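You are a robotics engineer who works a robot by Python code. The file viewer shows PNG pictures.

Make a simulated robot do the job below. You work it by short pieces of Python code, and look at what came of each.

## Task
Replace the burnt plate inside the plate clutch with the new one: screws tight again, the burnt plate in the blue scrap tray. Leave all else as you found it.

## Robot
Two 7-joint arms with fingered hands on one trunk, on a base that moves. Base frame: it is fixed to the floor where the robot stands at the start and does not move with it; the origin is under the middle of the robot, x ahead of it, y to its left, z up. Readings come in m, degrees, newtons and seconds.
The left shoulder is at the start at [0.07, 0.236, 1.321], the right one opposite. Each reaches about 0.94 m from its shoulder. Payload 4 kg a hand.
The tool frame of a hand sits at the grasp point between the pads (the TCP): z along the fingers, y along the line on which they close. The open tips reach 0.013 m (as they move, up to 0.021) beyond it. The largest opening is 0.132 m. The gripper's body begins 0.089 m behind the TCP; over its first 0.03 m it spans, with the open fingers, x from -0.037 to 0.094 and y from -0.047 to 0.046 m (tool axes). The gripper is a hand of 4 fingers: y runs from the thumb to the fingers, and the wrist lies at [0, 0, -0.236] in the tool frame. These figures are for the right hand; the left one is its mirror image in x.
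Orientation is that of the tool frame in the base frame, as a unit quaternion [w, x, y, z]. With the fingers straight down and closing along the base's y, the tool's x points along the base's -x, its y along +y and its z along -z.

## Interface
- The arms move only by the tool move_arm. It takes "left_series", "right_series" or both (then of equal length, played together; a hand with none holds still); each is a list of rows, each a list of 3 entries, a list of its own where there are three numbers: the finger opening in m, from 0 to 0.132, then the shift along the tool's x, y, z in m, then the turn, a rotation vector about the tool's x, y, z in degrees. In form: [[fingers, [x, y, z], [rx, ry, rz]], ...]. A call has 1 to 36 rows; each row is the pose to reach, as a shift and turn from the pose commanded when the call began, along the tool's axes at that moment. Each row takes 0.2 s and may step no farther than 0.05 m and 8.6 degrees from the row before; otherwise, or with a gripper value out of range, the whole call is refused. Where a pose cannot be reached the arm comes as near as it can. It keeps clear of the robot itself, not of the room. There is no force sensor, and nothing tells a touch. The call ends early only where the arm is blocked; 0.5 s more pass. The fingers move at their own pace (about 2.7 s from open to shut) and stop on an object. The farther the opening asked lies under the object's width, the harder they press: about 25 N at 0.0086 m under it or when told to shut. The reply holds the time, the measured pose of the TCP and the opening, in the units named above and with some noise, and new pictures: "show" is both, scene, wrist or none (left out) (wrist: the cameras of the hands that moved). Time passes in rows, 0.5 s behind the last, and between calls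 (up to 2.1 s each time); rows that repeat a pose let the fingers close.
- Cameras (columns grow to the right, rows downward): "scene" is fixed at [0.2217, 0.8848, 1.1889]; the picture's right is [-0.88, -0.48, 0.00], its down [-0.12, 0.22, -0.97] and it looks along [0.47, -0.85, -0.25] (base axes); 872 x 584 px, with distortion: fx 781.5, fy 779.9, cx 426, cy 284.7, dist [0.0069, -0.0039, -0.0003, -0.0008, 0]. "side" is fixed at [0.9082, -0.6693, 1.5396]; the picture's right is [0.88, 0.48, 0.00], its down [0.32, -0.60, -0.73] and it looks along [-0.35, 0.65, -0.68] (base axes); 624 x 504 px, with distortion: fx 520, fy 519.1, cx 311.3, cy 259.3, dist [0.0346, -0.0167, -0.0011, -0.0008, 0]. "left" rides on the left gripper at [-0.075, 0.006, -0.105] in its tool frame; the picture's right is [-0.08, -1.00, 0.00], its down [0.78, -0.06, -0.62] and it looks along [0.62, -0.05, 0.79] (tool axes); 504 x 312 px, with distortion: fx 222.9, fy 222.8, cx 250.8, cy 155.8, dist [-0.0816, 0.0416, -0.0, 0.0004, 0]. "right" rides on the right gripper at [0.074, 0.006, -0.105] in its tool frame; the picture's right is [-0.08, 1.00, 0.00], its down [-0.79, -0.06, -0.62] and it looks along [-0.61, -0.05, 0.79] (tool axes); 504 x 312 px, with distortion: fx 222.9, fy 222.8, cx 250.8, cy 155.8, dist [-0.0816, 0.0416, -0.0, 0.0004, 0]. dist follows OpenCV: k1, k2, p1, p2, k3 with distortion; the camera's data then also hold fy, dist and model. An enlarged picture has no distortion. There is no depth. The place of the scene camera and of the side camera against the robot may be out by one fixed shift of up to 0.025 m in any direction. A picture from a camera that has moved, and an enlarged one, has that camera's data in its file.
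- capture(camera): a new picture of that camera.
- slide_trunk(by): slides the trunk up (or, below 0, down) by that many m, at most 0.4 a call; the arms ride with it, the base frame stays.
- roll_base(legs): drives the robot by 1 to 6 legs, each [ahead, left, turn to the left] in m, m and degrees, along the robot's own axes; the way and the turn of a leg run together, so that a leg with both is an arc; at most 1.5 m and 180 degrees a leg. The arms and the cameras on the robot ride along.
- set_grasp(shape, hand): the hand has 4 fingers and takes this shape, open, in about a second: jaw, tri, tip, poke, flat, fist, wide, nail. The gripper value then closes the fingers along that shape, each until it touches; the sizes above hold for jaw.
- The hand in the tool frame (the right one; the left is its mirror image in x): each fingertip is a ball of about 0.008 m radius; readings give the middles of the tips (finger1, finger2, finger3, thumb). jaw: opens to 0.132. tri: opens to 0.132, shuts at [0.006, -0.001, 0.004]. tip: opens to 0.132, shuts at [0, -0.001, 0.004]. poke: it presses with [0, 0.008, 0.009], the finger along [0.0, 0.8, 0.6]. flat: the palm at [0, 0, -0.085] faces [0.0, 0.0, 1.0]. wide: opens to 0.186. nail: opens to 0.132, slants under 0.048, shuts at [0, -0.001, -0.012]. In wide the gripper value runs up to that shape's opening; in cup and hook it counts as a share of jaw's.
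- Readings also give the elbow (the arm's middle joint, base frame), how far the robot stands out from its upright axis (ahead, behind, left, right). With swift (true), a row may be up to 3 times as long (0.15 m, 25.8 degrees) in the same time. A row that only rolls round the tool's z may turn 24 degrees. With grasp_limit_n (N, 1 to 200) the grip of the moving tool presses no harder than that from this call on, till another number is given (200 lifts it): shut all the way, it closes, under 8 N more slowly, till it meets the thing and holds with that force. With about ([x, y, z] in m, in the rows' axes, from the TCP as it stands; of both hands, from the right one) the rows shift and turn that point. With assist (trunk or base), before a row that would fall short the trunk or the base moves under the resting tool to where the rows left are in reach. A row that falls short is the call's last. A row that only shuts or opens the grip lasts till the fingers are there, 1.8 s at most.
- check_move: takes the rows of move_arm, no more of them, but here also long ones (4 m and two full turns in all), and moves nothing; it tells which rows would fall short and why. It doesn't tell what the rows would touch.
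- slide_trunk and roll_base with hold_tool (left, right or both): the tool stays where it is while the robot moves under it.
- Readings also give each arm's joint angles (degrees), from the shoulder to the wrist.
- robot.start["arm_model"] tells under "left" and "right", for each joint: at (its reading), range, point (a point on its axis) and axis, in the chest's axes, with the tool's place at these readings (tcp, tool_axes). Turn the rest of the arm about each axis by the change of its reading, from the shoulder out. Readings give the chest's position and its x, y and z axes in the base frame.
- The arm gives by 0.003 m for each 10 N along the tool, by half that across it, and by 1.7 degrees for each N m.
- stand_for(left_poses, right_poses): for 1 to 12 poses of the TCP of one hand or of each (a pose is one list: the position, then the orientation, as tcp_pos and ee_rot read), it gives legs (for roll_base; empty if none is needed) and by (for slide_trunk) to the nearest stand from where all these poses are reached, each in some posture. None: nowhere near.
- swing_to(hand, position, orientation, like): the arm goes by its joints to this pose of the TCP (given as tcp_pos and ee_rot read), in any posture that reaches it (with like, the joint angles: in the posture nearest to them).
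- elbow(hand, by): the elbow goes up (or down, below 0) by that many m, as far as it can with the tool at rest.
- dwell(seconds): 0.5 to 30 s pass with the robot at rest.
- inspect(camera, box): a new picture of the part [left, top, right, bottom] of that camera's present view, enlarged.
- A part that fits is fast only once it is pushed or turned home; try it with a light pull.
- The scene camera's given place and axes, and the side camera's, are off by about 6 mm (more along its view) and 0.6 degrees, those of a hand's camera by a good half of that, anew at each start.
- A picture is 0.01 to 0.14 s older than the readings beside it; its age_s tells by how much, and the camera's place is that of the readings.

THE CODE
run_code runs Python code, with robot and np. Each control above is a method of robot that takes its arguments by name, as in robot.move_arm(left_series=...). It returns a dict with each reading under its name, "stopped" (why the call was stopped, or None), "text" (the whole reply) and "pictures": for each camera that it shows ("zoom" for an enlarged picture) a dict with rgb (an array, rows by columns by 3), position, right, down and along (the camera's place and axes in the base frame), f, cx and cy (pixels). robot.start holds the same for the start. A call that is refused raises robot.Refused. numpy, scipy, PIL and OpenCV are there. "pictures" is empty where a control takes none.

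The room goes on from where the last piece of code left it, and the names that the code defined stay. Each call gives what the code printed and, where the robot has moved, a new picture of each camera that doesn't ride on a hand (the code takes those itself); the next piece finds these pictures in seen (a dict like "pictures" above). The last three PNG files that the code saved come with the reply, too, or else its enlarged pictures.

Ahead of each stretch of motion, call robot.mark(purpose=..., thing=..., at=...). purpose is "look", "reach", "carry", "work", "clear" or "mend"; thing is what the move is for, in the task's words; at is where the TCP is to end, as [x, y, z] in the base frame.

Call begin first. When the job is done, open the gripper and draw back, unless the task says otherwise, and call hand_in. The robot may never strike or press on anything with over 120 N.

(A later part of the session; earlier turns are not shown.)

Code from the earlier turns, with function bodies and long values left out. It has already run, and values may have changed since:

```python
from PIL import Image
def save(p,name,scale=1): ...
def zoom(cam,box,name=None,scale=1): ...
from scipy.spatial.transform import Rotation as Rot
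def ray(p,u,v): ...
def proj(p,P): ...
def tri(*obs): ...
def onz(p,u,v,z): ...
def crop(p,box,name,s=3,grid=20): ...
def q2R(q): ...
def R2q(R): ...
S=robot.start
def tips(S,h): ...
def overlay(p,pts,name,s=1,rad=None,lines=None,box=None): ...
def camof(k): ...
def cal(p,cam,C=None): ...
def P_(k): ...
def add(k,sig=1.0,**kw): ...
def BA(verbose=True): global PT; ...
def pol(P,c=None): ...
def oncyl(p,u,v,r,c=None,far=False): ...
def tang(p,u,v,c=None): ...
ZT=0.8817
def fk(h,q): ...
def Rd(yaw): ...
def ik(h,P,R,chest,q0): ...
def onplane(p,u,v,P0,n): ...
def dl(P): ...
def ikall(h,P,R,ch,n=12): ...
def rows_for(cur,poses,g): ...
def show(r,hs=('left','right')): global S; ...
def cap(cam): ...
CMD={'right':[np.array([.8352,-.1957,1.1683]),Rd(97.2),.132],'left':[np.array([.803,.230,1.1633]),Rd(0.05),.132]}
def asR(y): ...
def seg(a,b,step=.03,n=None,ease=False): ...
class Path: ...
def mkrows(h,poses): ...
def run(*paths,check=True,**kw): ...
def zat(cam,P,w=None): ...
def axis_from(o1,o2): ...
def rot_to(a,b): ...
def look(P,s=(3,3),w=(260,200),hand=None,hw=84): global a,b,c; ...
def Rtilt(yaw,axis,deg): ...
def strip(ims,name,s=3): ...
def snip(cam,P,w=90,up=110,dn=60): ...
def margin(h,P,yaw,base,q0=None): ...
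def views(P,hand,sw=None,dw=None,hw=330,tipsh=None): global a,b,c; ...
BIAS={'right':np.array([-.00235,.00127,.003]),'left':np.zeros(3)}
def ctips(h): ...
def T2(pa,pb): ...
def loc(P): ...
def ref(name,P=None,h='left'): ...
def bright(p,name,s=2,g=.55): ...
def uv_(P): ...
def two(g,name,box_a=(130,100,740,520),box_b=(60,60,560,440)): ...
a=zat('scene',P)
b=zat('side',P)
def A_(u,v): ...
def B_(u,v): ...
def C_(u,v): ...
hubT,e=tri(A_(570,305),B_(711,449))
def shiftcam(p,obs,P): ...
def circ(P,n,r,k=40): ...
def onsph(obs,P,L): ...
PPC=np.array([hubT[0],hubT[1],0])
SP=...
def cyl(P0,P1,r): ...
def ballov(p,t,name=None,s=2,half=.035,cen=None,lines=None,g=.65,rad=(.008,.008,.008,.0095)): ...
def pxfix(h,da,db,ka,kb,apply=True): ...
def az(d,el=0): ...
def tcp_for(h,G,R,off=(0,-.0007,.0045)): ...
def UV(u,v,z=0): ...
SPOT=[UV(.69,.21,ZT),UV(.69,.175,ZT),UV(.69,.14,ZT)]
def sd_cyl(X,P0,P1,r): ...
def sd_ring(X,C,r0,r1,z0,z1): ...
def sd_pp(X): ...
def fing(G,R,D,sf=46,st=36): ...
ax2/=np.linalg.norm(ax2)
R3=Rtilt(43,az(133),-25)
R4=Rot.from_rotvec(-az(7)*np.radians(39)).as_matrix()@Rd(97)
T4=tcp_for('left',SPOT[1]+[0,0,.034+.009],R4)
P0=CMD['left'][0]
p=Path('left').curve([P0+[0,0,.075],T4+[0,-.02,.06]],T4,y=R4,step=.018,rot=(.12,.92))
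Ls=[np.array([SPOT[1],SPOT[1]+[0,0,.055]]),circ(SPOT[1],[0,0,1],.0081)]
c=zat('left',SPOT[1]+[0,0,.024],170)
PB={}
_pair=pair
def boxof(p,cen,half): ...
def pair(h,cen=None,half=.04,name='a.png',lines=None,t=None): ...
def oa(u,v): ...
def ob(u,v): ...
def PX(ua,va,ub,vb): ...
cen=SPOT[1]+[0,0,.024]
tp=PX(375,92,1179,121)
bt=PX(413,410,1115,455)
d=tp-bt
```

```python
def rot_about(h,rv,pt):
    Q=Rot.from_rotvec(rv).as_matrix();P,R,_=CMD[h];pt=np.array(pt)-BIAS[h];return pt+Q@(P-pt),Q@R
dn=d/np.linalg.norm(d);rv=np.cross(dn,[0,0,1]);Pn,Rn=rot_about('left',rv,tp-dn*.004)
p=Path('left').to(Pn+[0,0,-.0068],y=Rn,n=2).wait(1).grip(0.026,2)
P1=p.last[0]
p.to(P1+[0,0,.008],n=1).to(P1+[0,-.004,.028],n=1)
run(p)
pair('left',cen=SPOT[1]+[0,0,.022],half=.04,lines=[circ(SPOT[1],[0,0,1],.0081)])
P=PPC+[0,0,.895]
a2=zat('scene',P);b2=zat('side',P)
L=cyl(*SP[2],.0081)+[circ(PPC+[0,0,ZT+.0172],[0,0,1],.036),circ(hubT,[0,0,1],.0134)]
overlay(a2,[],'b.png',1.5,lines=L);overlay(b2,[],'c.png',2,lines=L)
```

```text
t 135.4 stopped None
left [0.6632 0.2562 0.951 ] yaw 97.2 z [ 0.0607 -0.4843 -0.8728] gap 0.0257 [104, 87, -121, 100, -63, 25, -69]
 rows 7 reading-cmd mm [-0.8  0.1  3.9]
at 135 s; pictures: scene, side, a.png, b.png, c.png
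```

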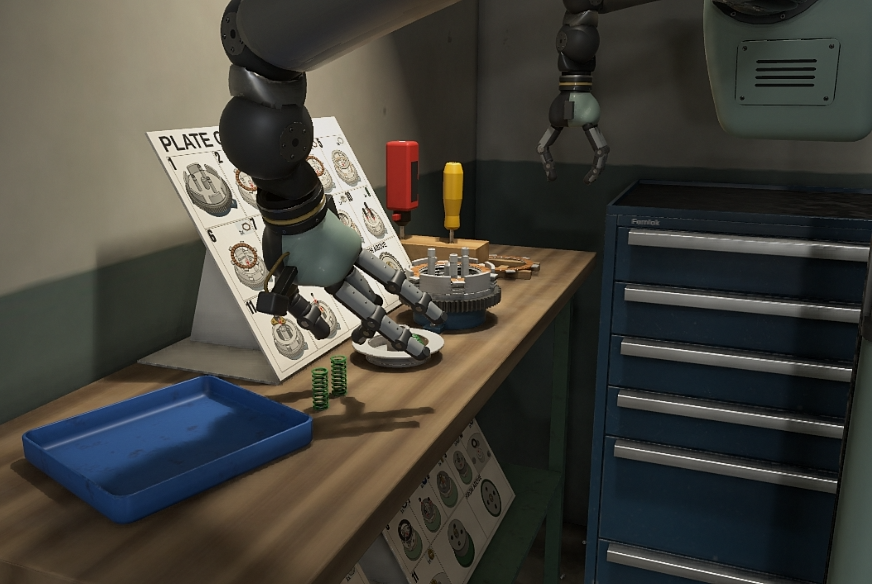

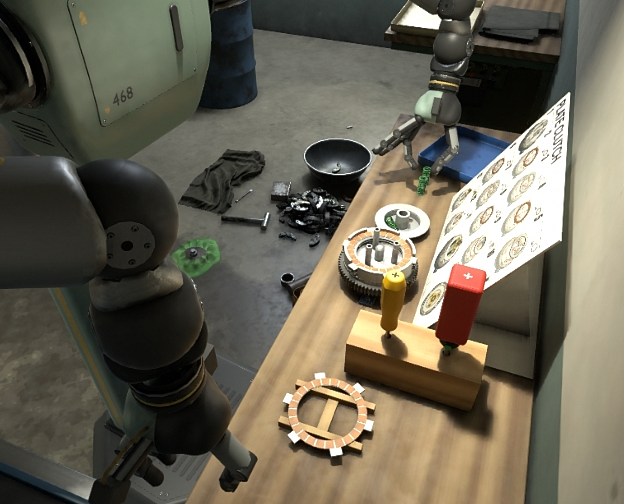

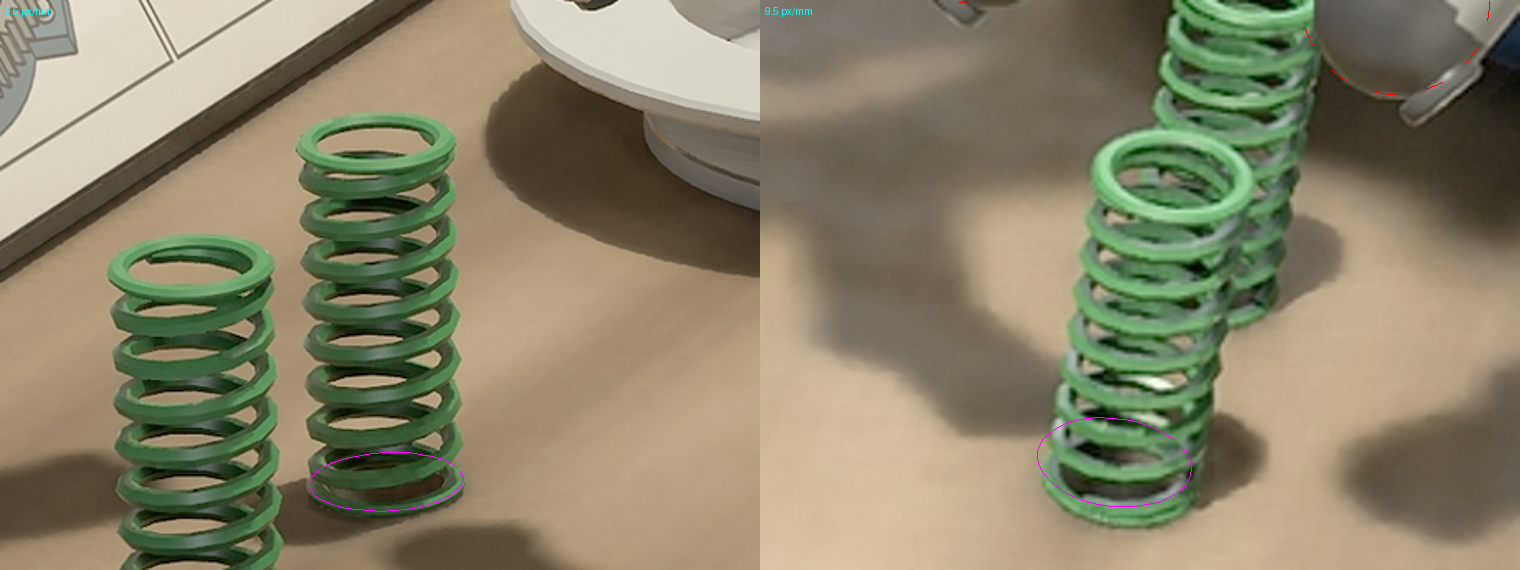

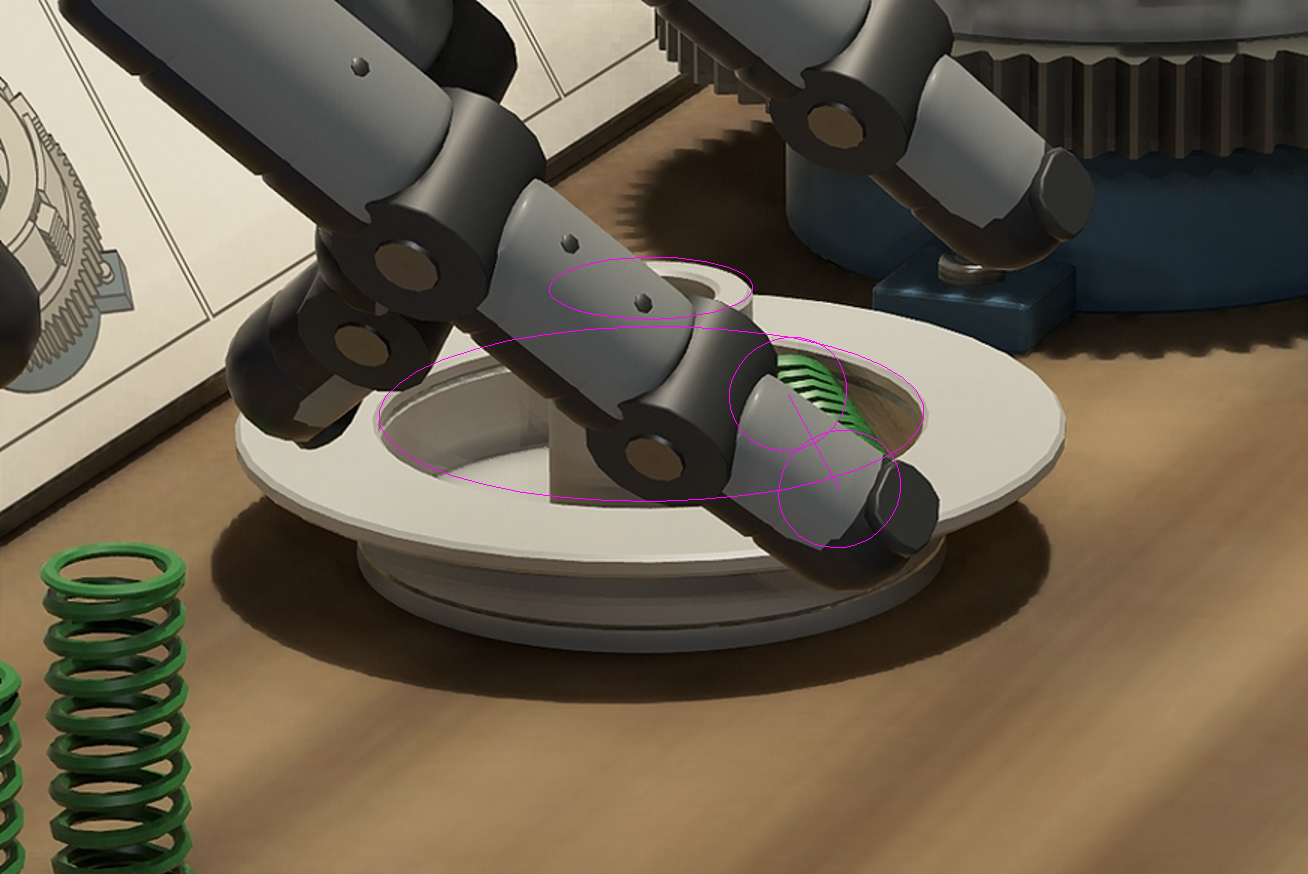

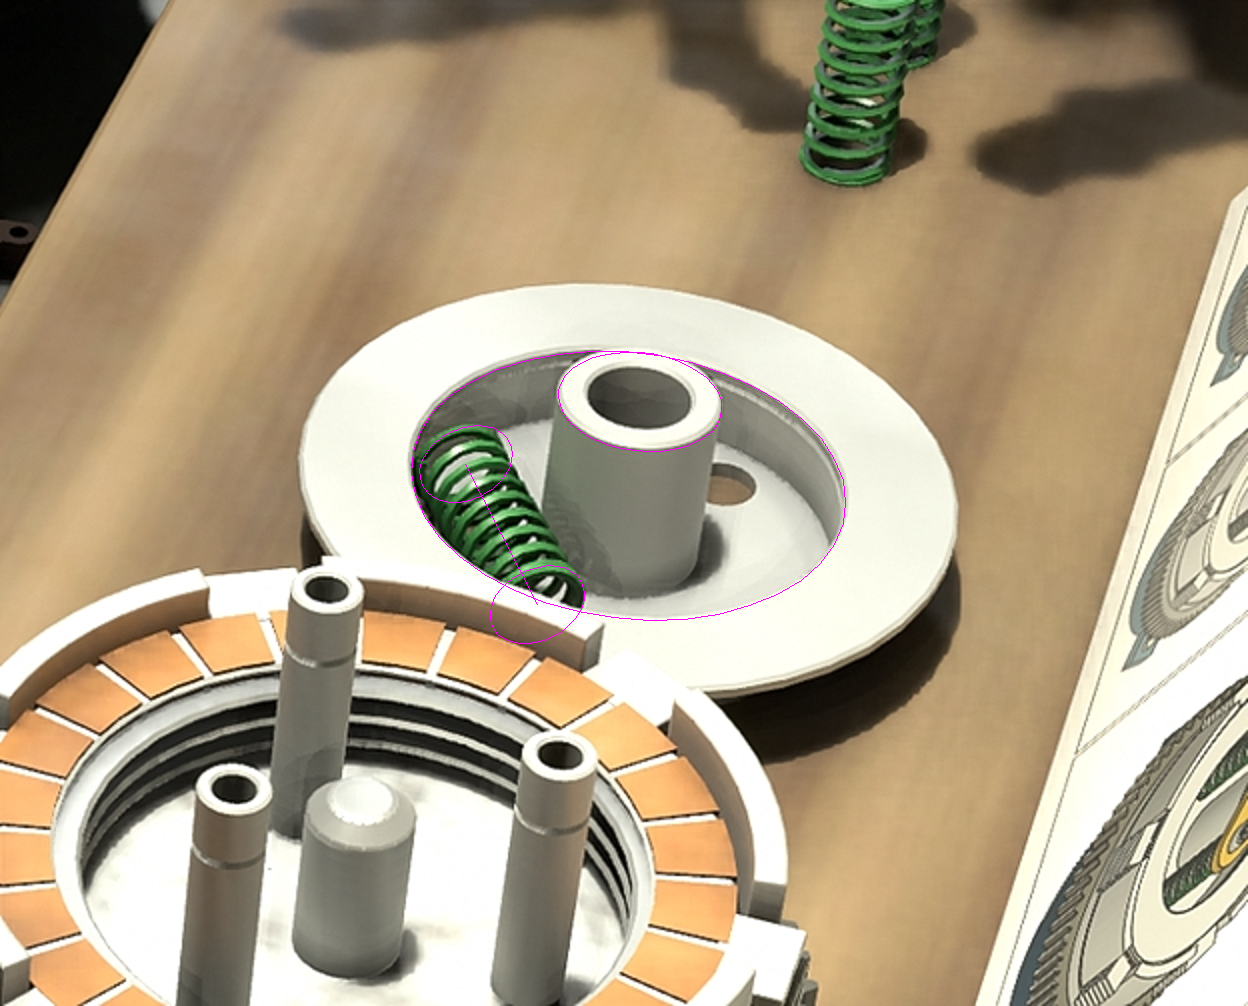

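```python
cS=(SP[2][0]+SP[2][1])/2;azS=np.degrees(np.arctan2(cS[1]-PPC[1],cS[0]-PPC[0]));print(azS,np.hypot(*(cS-PPC)[:2]))
er=az(azS);et=az(azS+90)
cS=PPC+er*.022+[0,0,ZT+.0027+.0081];S3=(cS-et*.0194,cS+et*.0194)
def contact(X,r):
    d=sd_cyl(X,*S3,.0081)-r;i=d.argmin();x=X[i]
    g=np.array([(sd_cyl(np.array([x+e*1e-5]),*S3,.0081)-sd_cyl(np.array([x-e*1e-5]),*S3,.0081))[0]/2e-5 for e in np.eye(3)]);g/=np.linalg.norm(g)+1e-12
    return d[i],x-g*(r[i]+d[i]),-g,i
def evalg(x,full=False):
    G=cS+x[:3]*1e-3;D=x[3]*1e-3;R=Rot.from_rotvec(np.radians([x[5],x[6],0])).as_matrix()@Rd(x[4])
    k=(D-.0337)/.02;F=fing(G,R,D,46-5*k,36-10*k)
    cs=[contact(*f) for f in F];L=cs[1][1]-cs[0][1];L/=np.linalg.norm(L)+1e-9
    a0=np.degrees(np.arccos(np.clip(cs[0][2]@L,-1,1)));a1=np.degrees(np.arccos(np.clip(-cs[1][2]@L,-1,1)))
    cl=min((sd_pp(X)-r).min() for X,r in F)
    of=min((G+R@np.array([sx,.1,-.012]))[2] for sx in(-.023,.023))-.012-ZT
    tl=np.hypot(x[5],x[6])
    J=max(a0,a1)+15e3*(abs(cs[0][0]+.0002)+abs(cs[1][0]+.0002))+25e3*max(0,-cl-.0001)+2e3*max(0,-of)+max(0,tl-50)+.03*tl
    if full: return dict(J=round(J,1),ang=(round(a0),round(a1)),cl=round(cl*1e3,2),idx=(int(cs[0][3]),int(cs[1][3])),c=[np.round(np.array([(q[1]-PPC)@er,(q[1]-PPC)@et,q[1][2]-ZT-.0027])*1e3,1) for q in cs],x=np.round(x,1),z=np.round(R[:,2],2),y=np.round([R[:,1]@er,R[:,1]@et,R[2,1]],2))
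    return J
import time
t0=time.time();rng=np.random.default_rng(0);out=[]
while time.time()-t0<50:
    mode=rng.integers(3);sg=rng.choice([-1,1])
    if mode==0: x0=np.r_[-er*4+[0,0,12],52,azS+rng.choice([0,180])+rng.normal()*10,rng.normal(size=2)*15]
    else: x0=np.r_[et*sg*rng.uniform(5,19)-er*4+[0,0,8],rng.uniform(27,45),azS+90+rng.choice([0,180])+rng.normal()*35,rng.normal(size=2)*25]
    s=minimize(evalg,x0,method='Nelder-Mead',options=dict(maxfev=900,initial_simplex=x0+np.vstack([np.zeros(7),np.diag([3,3,3,4,15,15,15.])])))
    out.append((s.fun,s.x))
out.sort(key=lambda e:e[0]);print(len(out))
for f,x in out[:10]: print(evalg(x,True))
```

```text
-135.68886449323813 0.022070654565888605
Traceback (most recent call last):
  File "code96", line 26, in <module>
    s=minimize(evalg,x0,method='Nelder-Mead',options=dict(maxfev=900,initial_simplex=x0+np.vstack([np.zeros(7),np.diag([3,3,3,4,15,15,15.])])))
      ^^^^^^^^
NameError: name 'minimize' is not defined
at 135 s; pictures: none, as the robot has not moved
```

```python
from scipy.optimize import minimize
t0=time.time();rng=np.random.default_rng(0);out=[]
while time.time()-t0<50:
    mode=rng.integers(3);sg=rng.choice([-1,1])
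    if mode==0: x0=np.r_[-er*4+[0,0,12],52,azS+rng.choice([0,180])+rng.normal()*10,rng.normal(size=2)*15]
    else: x0=np.r_[et*sg*rng.uniform(5,19)-er*4+[0,0,8],rng.uniform(27,45),azS+90+rng.choice([0,180])+rng.normal()*35,rng.normal(size=2)*25]
    s=minimize(evalg,x0,method='Nelder-Mead',options=dict(maxfev=900,initial_simplex=x0+np.vstack([np.zeros(7),np.diag([3,3,3,4,15,15,15.])])))
    out.append((s.fun,s.x))
out.sort(key=lambda e:e[0]);print(len(out))
for f,x in out[:12]: print(evalg(x,True))
```

```text
133
{'J': np.float64(38.3), 'ang': (38, 37), 'cl': np.float64(-0.1), 'idx': (0, 9), 'c': [array([16.3, 19.4, 13.8]), array([ 26.4, -19.4,  14.9])], 'x': array([   5.6,   -2.2,   13.3,   41.9, -116.4,   14.4,    3.8]), 'z': array([-0.07,  0.25, -0.97]), 'y': array([-0.34,  0.92, -0.17])}
{'J': np.float64(39.1), 'ang': (39, 2), 'cl': np.float64(-0.1), 'idx': (0, 9), 'c': [array([18. , 19.4, 15.1]), array([ 19.2, -19.4,  15.5])], 'x': array([   6.9,   -0.8,   14.3,   40.8, -130.2,    9.6,    2.9]), 'z': array([-0.05,  0.17, -0.98]), 'y': array([-0.1 ,  0.98, -0.15])}
{'J': np.float64(41.7), 'ang': (40, 40), 'cl': np.float64(-0.1), 'idx': (0, 0), 'c': [array([ 25.5, -16. ,  15.4]), array([ 14.1, -19.4,   9.7])], 'x': array([-11.4,  17.6,   8.7,  26.4, 148.8,  -6. ,  41.8]), 'z': array([-0.66, -0.1 , -0.74]), 'y': array([0.84, 0.35, 0.43])}
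{'J': np.float64(46.8), 'ang': (46, 46), 'cl': np.float64(-0.1), 'idx': (9, 9), 'c': [array([16. , 17.6, 13.6]), array([27.3, 18. , 14.3])], 'x': array([ 16.6, -12.7,  16.1,  11. , -43. ,   3.4,  20.3]), 'z': array([-0.35,  0.06, -0.94]), 'y': array([-0.98, -0.08, -0.19])}
{'J': np.float64(48.0), 'ang': (47, 41), 'cl': np.float64(-0.1), 'idx': (9, 0), 'c': [array([27.9, 15.3, 13.7]), array([16.3, 19.4, 13.8])], 'x': array([ 16.9, -12.5,  13.4,  17.8, 115.9,   7.6,  16.3]), 'z': array([-0.28,  0.13, -0.95]), 'y': array([ 0.94, -0.29,  0.19])}
{'J': np.float64(48.9), 'ang': (48, 48), 'cl': np.float64(-0.1), 'idx': (9, 0), 'c': [array([14.3, 18.3, 10.6]), array([24.7, 14.4, 15.8])], 'x': array([ 13.3, -10.3,  14.3,  17.2, -61.1,  -7. ,  12.8]), 'z': array([-0.22, -0.12, -0.97]), 'y': array([-0.93,  0.26, -0.25])}
{'J': np.float64(49.3), 'ang': (49, 49), 'cl': np.float64(-0.1), 'idx': (0, 0), 'c': [array([20. , 19.4, 16. ]), array([ 16. , -19.4,  13.6])], 'x': array([   4.9,    5.5,   12. ,   50.3, -144.8,   -5.4,    1. ]), 'z': array([-0.02, -0.09, -1.  ]), 'y': array([0.16, 0.99, 0.07])}
{'J': np.float64(49.4), 'ang': (48, 41), 'cl': np.float64(-0.1), 'idx': (0, 0), 'c': [array([24.9, 14.8, 15.7]), array([14.4, 19.4, 10.8])], 'x': array([ 16.8,  -9.9,  10.2,  24.7, 118.9, -33.4,   7.8]), 'z': array([-0.13, -0.55, -0.83]), 'y': array([ 0.87, -0.33,  0.38])}
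{'J': np.float64(49.9), 'ang': (48, 40), 'cl': np.float64(-0.14), 'idx': (0, 0), 'c': [array([24.8, 13.3, 15.7]), array([14.1, 19.4, 10. ])], 'x': array([ 16.3,  -8.8,   9.4,  26.2, 115.2, -20.8,  17.7]), 'z': array([-0.3 , -0.35, -0.89]), 'y': array([ 0.84, -0.34,  0.42])}
{'J': np.float64(50.0), 'ang': (49, 49), 'cl': np.float64(-0.1), 'idx': (0, 0), 'c': [array([ 23.5, -17.7,  16.1]), array([ 14.2, -19.4,  10.4])], 'x': array([ -9.8,  19.3,  10.1,  22.4, 143.4,  -7.7,  41.5]), 'z': array([-0.66, -0.12, -0.74]), 'y': array([0.83, 0.26, 0.49])}
{'J': np.float64(50.0), 'ang': (49, 40), 'cl': np.float64(-0.1), 'idx': (0, 0), 'c': [array([ 24.6, -13.4,  15.8]), array([ 14.2, -19.4,  10.1])], 'x': array([ -8.4,  16.7,   9.7,  25.7, 152.5, -14.4,  26.9]), 'z': array([-0.45, -0.24, -0.86]), 'y': array([0.84, 0.34, 0.42])}
{'J': np.float64(50.3), 'ang': (40, 50), 'cl': np.float64(-0.04), 'idx': (9, 0), 'c': [array([ 14.3, -19.4,  10.7]), array([ 24.9, -13.5,  15.7])], 'x': array([-10.1,  13.2,  14.2,  18. , -26.2,  -9.5,   9.9]), 'z': array([-0.17, -0.16, -0.97]), 'y': array([-0.92, -0.33, -0.22])}
at 135 s; pictures: none, as the robot has not moved
```

```python
robot.mark(purpose='mend',thing='third toppled spring',at=[0.655,0.109,0.895])
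p=Path('left').to(np.array([0.645,0.20,0.975]),y=97,g=0.05,step=.02)
run(p)
r=robot.set_grasp(shape='nail',hand='left');show(r,['left']);print(r['text'][:600])
CMD['left'][2]=0.132
p=Path('left').to(np.array([0.65,0.15,0.965]),y=92,g=0.047,n=7)
run(p);print(S['left_fingertips'])
pair('left',half=.06)
```

```text
t 136.8 stopped None
left [0.6438 0.2002 0.9782] yaw 96.9 z [-0.0015  0.0013 -1.    ] gap 0.0488 [107, 75, -116, 124, -80, -2, -35]
 rows 4 reading-cmd mm [-1.2  0.2  3.2]
t 137.7 stopped None
left [0.6442 0.2    0.9779] yaw 96.9 z [-0.0028 -0.0002 -1.    ] gap 0.1321 [107, 75, -116, 124, -80, -2, -36]
time_s: 137.7
left_tcp_pos: [0.6442, 0.2, 0.9779]
left_ee_rot: [0.001, 0.748, -0.663, -0.001]
left_finger_gap: 0.1321
left_shape: nail
left_fingertips: [[-0.0226, 0.1017, -0.0119], [-0.0002, 0.0734, 0.0054], [0.023, 0.1018, -0.0121], [0.0, -0.0718, 0.0047]]
left_joint angles: [107.2, 75.1, -115.9, 123.9, -79.9, -1.5, -35.5]
left_elbow: [0.4326, 0.3843, 1.3447]
right_tcp_pos: [0.6809, -0.5179, 1.0307]
right_ee_rot: [-0.001, 0.75, -0.661, -0.002]
right_finger_gap: 0.0531
right_shape: wide
right_fingertips: [[0.0228, 0.0342, 0.0047], [-0.0004, 0.034, 0.0045], [-0.023, 0.0343, 0.0049], [-0.0001, -
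t 140.4 stopped None
left [0.6473 0.1498 0.9658] yaw 91.8 z [-0.0042 -0.0043 -1.    ] gap 0.0473 [104, 68, -115, 126, -77, -3, -31]
 rows 7 reading-cmd mm [-2.7 -0.2  0.8]
[[-0.0231, 0.1002, -0.0098], [0.0, 0.03, -0.0106], [0.0231, 0.1023, -0.0114], [-0.0004, -0.0338, -0.0109]]
at 140 s; pictures: scene, side, a.png
```

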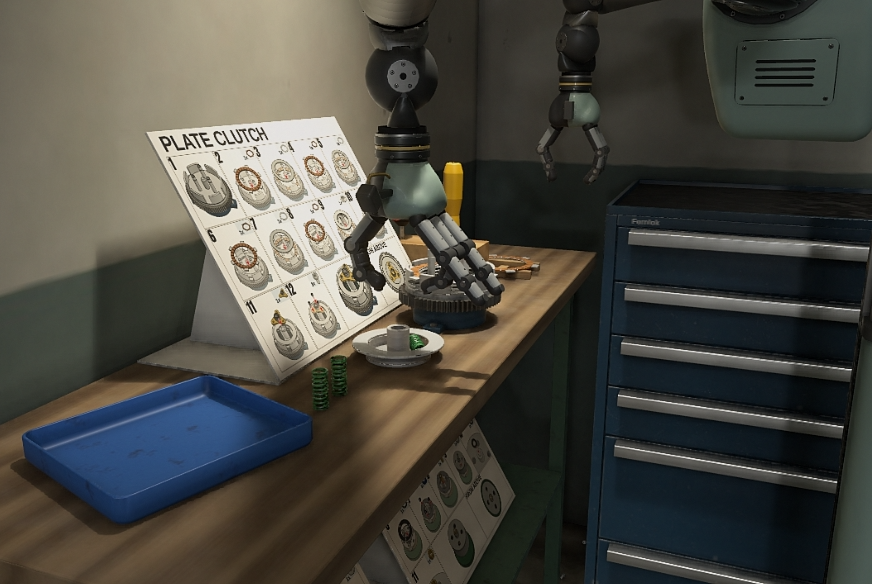

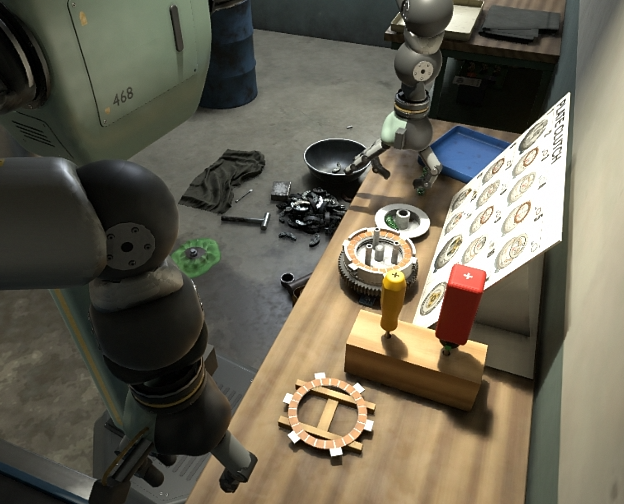

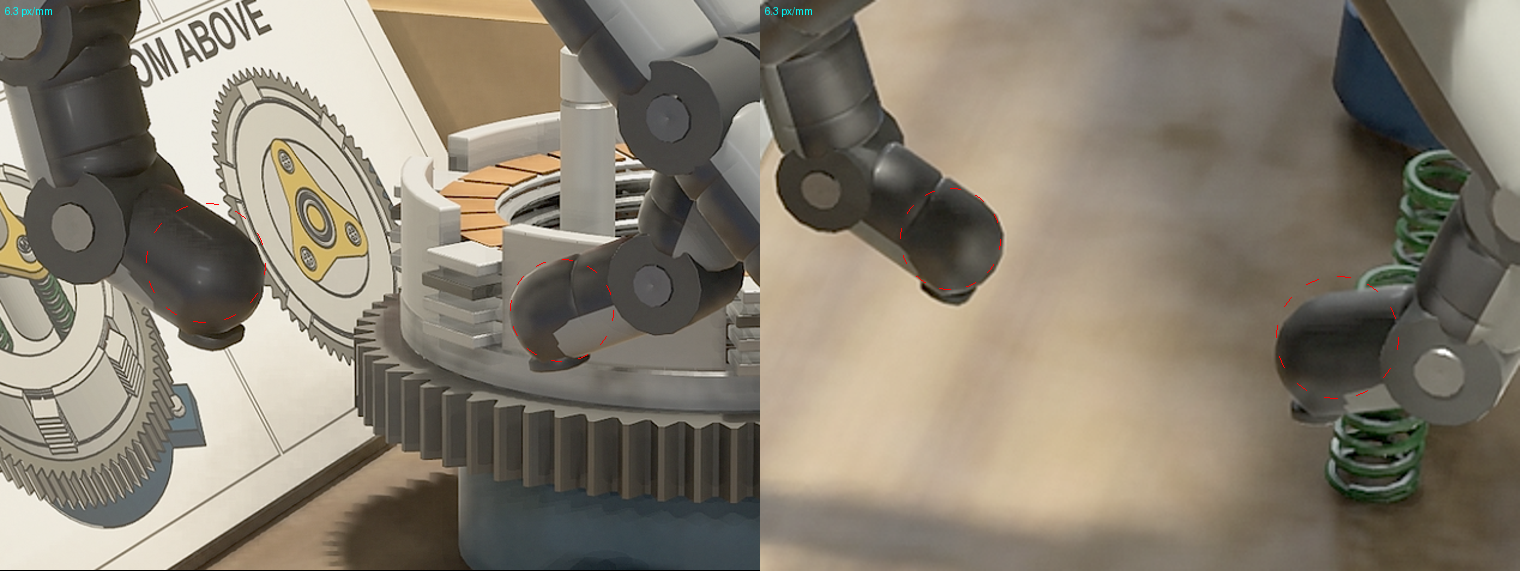

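```python
t=ctips('left');ims=[]
R=CMD['left'][1]
for i,sg in((3,-1),(1,1)):
    for cam in('scene','side'):
        q=zat(cam,t[i]);Ls=[]
        for zz in(0,.008,.010,.012): Ls.append(np.array([t[i]+R@[0,-.012,zz],t[i]+R@[0,.012,zz]]))
        for yy in(0,.005): Ls.append(np.array([t[i]+R@[0,-sg*yy,0],t[i]+R@[0,-sg*yy,.013]]))
        ims.append(ballov(q,t,half=.02,cen=t[i]+[0,0,-.003],lines=Ls))
o=Image.new('RGB',(1520,1150))
for k,im in enumerate(ims): o.paste(im,(760*(k%2),575*(k//2)))
o.save('a.png')
c=zat('left',(t[1]+t[3])/2,220);ballov(c,t,'c.png',half=.06)
```

```text
at 140 s; pictures: a.png, c.png
```

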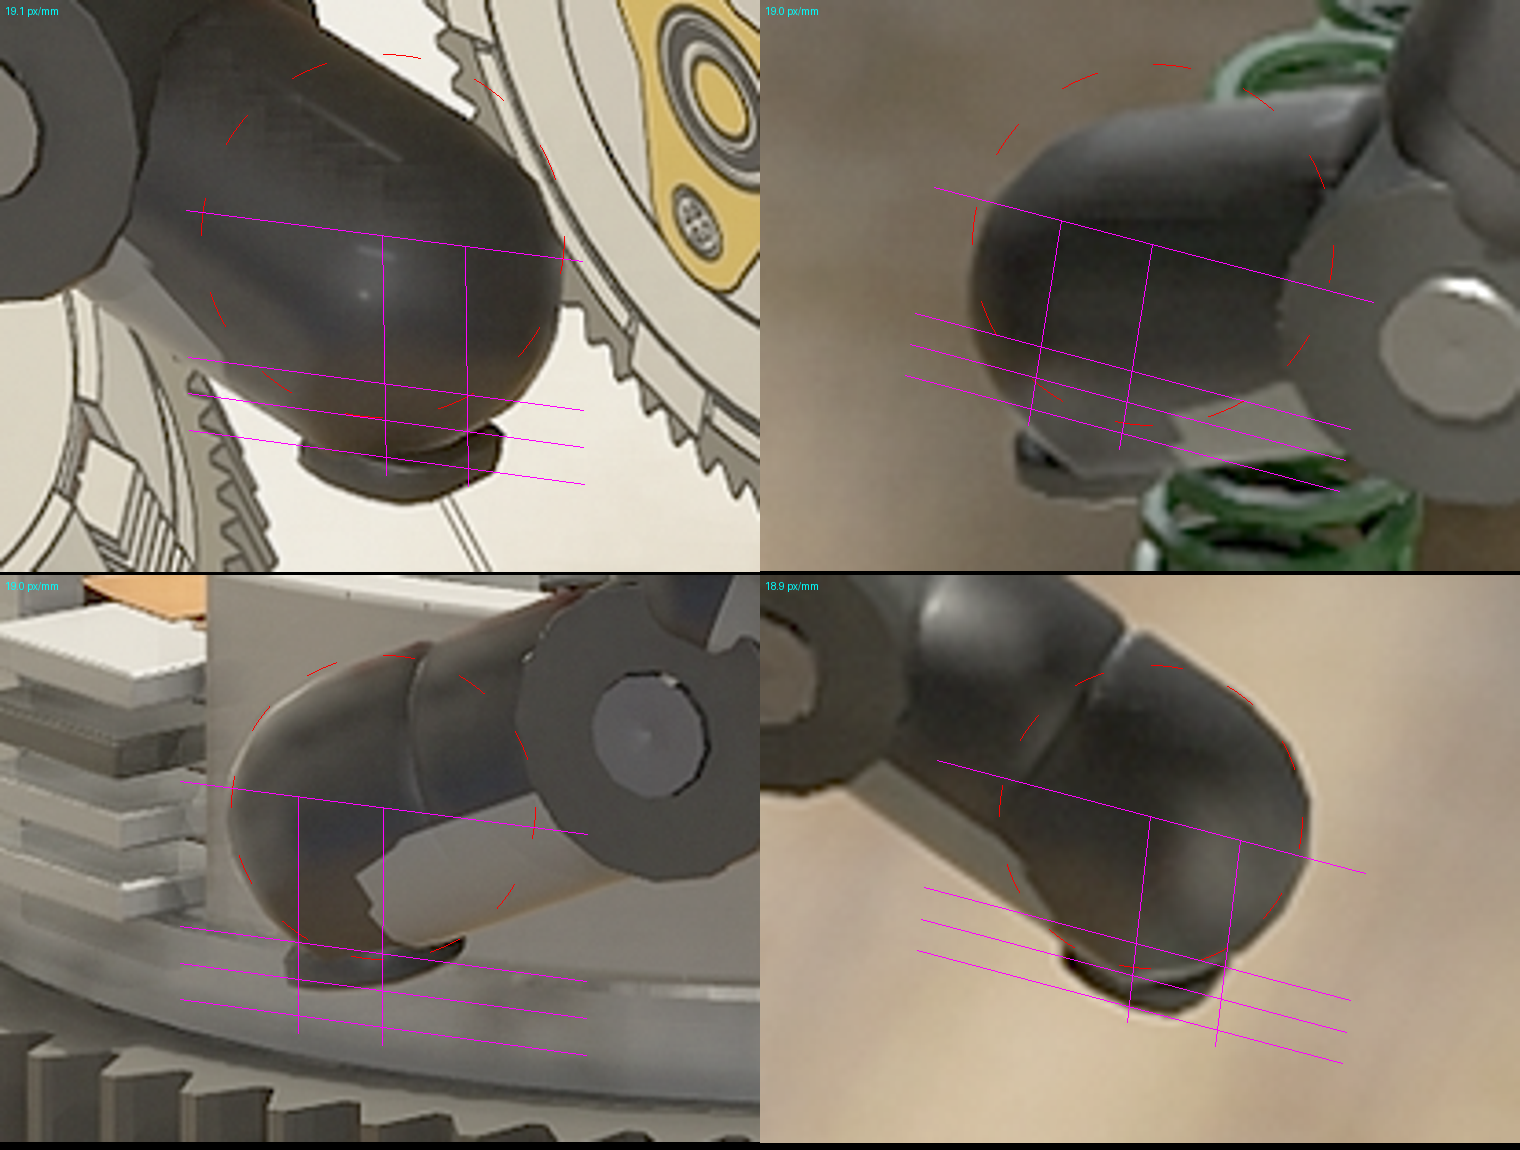

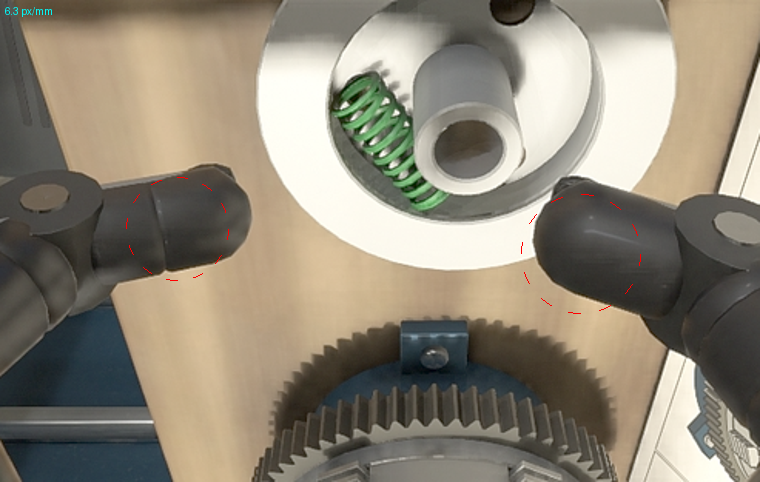

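```python
def Rx(d): return Rot.from_euler('x',d,degrees=True).as_matrix()
TH=np.array([0,0,.0022])
def ctips(h):
    t=np.array(S[h+'_fingertips'],float)
    if h=='left': t[3]+=TH
    return CMD[h][0]+BIAS[h]+t@CMD[h][1].T
def nails(h):
    t=ctips(h);R=CMD[h][1];return np.array([t[1]+R@[0,-.0053,.0100],t[3]+R@[0,.006,.0113]])
BIAS['left']=np.array([-.0025,-.0018,.0025])
RN=Rd(azS-180)@Rx(3);print(azS-180+360)
GN=PPC+er*.0205+[0,0,ZT+.0172]
TN=tcp_for('left',GN,RN,off=(0,-.0015,.001))
P0=CMD['left'][0]
p=Path('left').curve([TN+[0,0,.05]],TN+[0,0,.006],y=RN,g=0.047,step=.016,rot=(0,.8))
run(p)
pair('left',cen=GN,half=.05)
c=zat('left',GN,200);ballov(c,ctips('left'),'c.png',half=.055,cen=GN);print(nails('left')-GN)
```

```text
44.31113550676184
t 142.4 stopped None
left [0.6557 0.114  0.9049] yaw 44.2 z [ 0.0318 -0.0411 -0.9987] gap 0.0488 [96, 62, -118, 123, -66, -11, -78]
 rows 8 reading-cmd mm [-1.7  1.2  1.6]
[[-0.0191  0.02    0.0062]
 [ 0.018  -0.018   0.0072]]
at 142 s; pictures: scene, side, a.png, c.png
```

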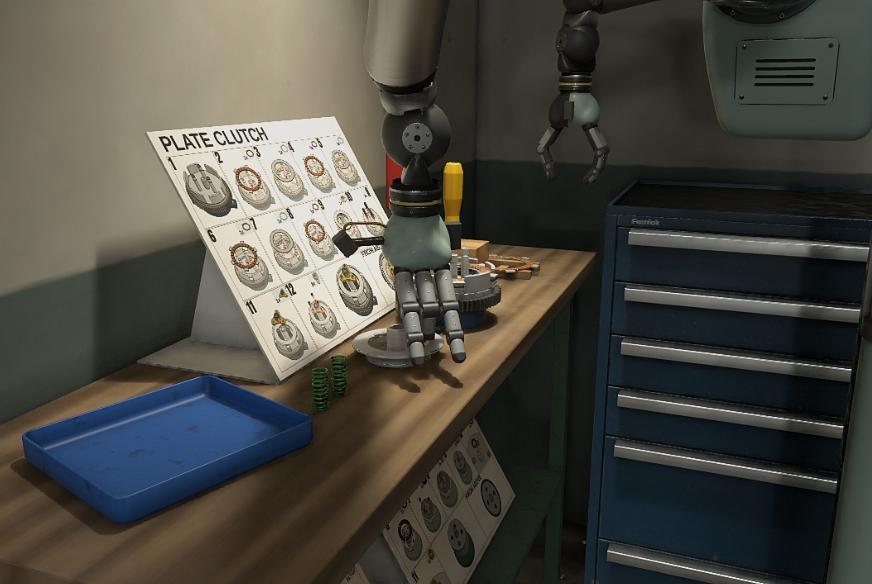

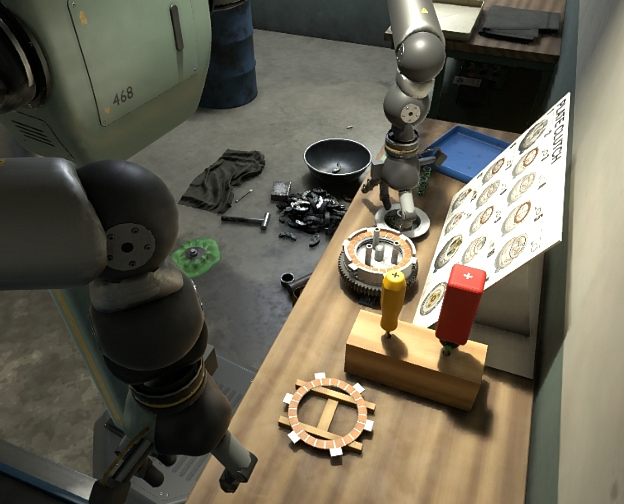

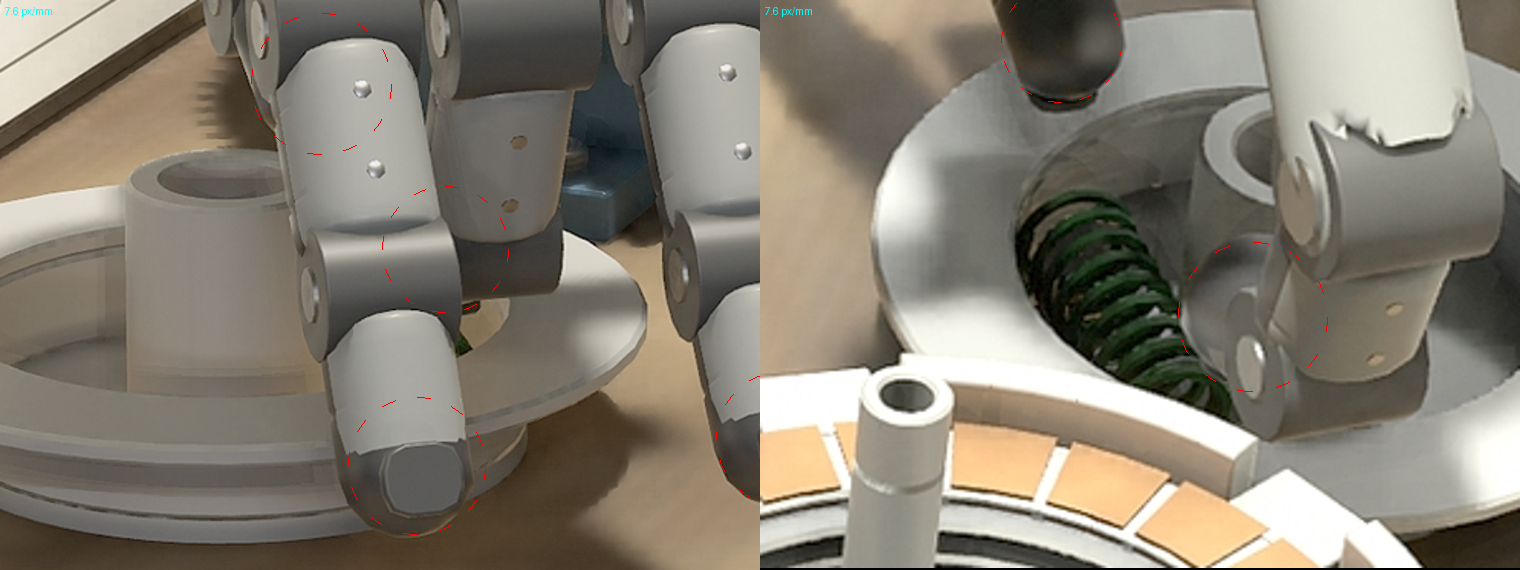

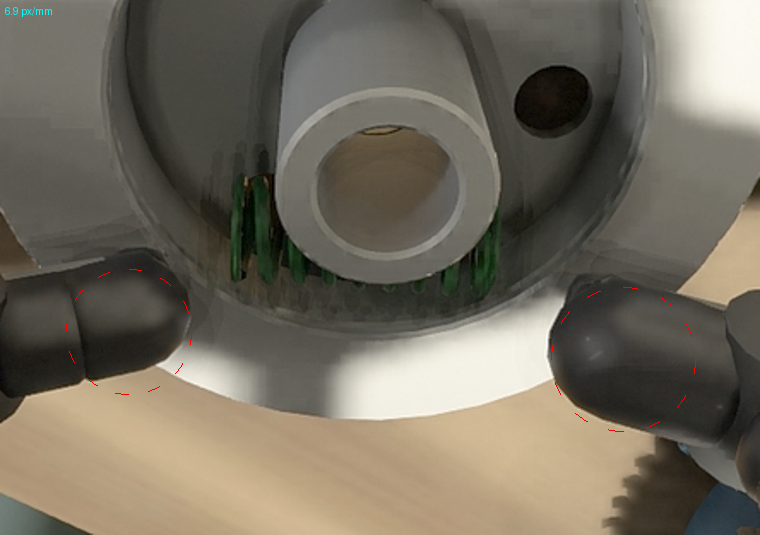

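```python
p=Path('left').to(TN+[0,0,-.0022],n=2).grip(0.026,3)
run(p,grasp_limit_n=3)
print(S['left_fingertips'],(nails('left')-GN)*1000)
pair('left',cen=GN,half=.05)
c=zat('left',GN,200);ballov(c,ctips('left'),'c.png',half=.055,cen=GN)
```

```text
t 144.9 stopped None
left [0.6556 0.1145 0.8968] yaw 44.3 z [ 0.03   -0.0418 -0.9987] gap 0.0265 [94, 62, -119, 122, -64, -12, -78]
 rows 5 reading-cmd mm [-1.8  1.7  1.7]
[[-0.0229, 0.1021, -0.0121], [0.0002, 0.0194, -0.0111], [0.0231, 0.1017, -0.0119], [-0.0008, -0.023, -0.0133]] [[-11.1024  11.0863  -0.9193]
 [ 11.356  -10.4871  -0.5899]]
at 145 s; pictures: scene, side, a.png, c.png
```

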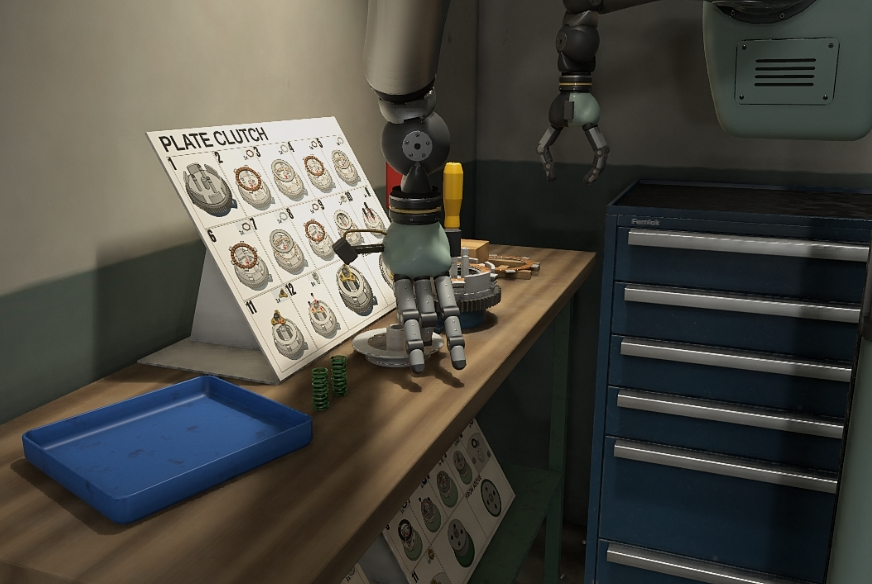

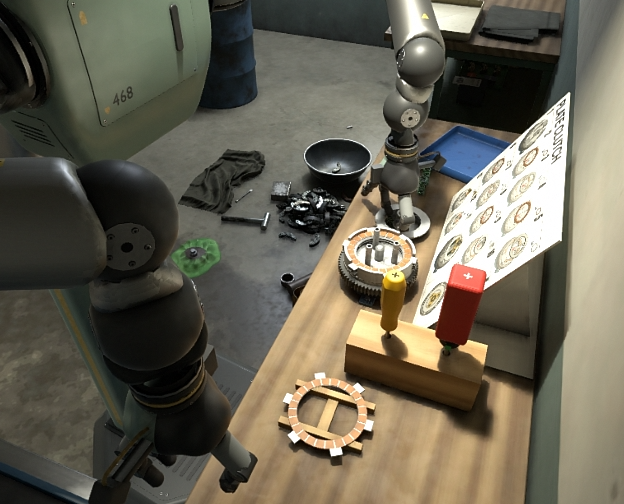

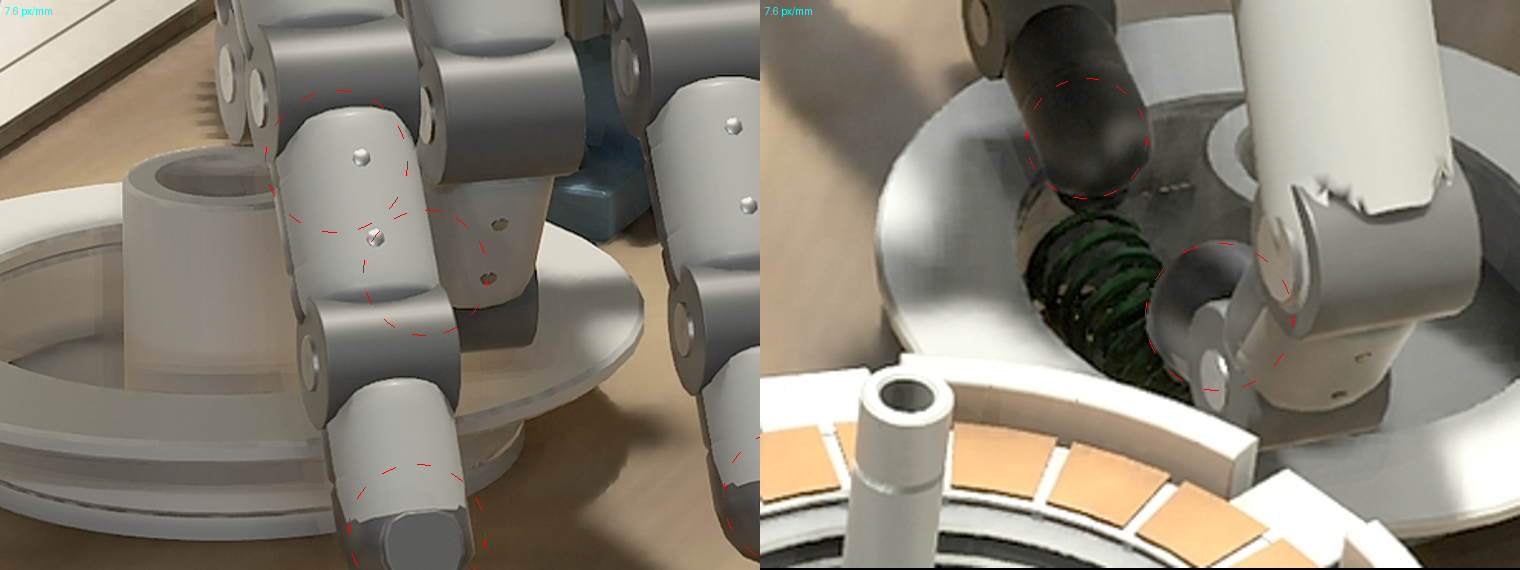

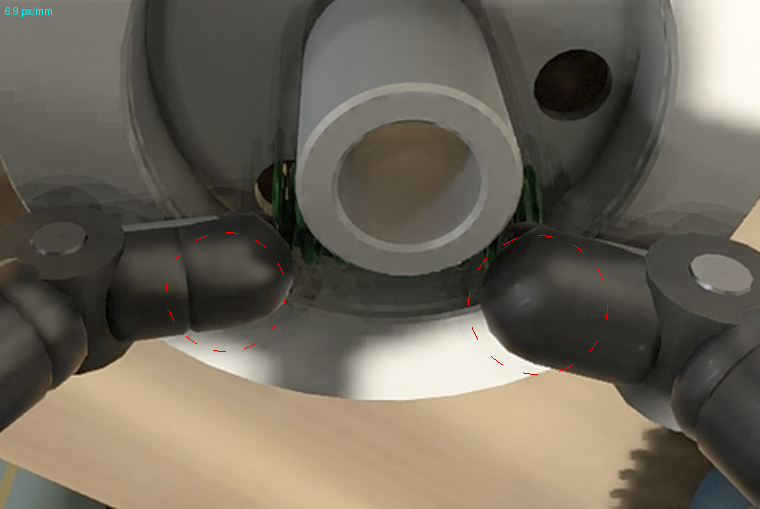

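```python
n=nails('left')
ims=[]
for q,cen in((zat('left',n[0],84),n[0]),(zat('left',n[1],84),n[1]),(zat('side',n[0]),n[0]),(zat('side',n[1]),n[1])):
    ims.append(ballov(q,ctips('left'),half=.02,cen=cen,g=.45))
o=Image.new('RGB',(1520,1150))
for k,im in enumerate(ims): o.paste(im,(760*(k%2),575*(k//2)))
o.save('a.png')
```

```text
at 145 s; pictures: a.png
```

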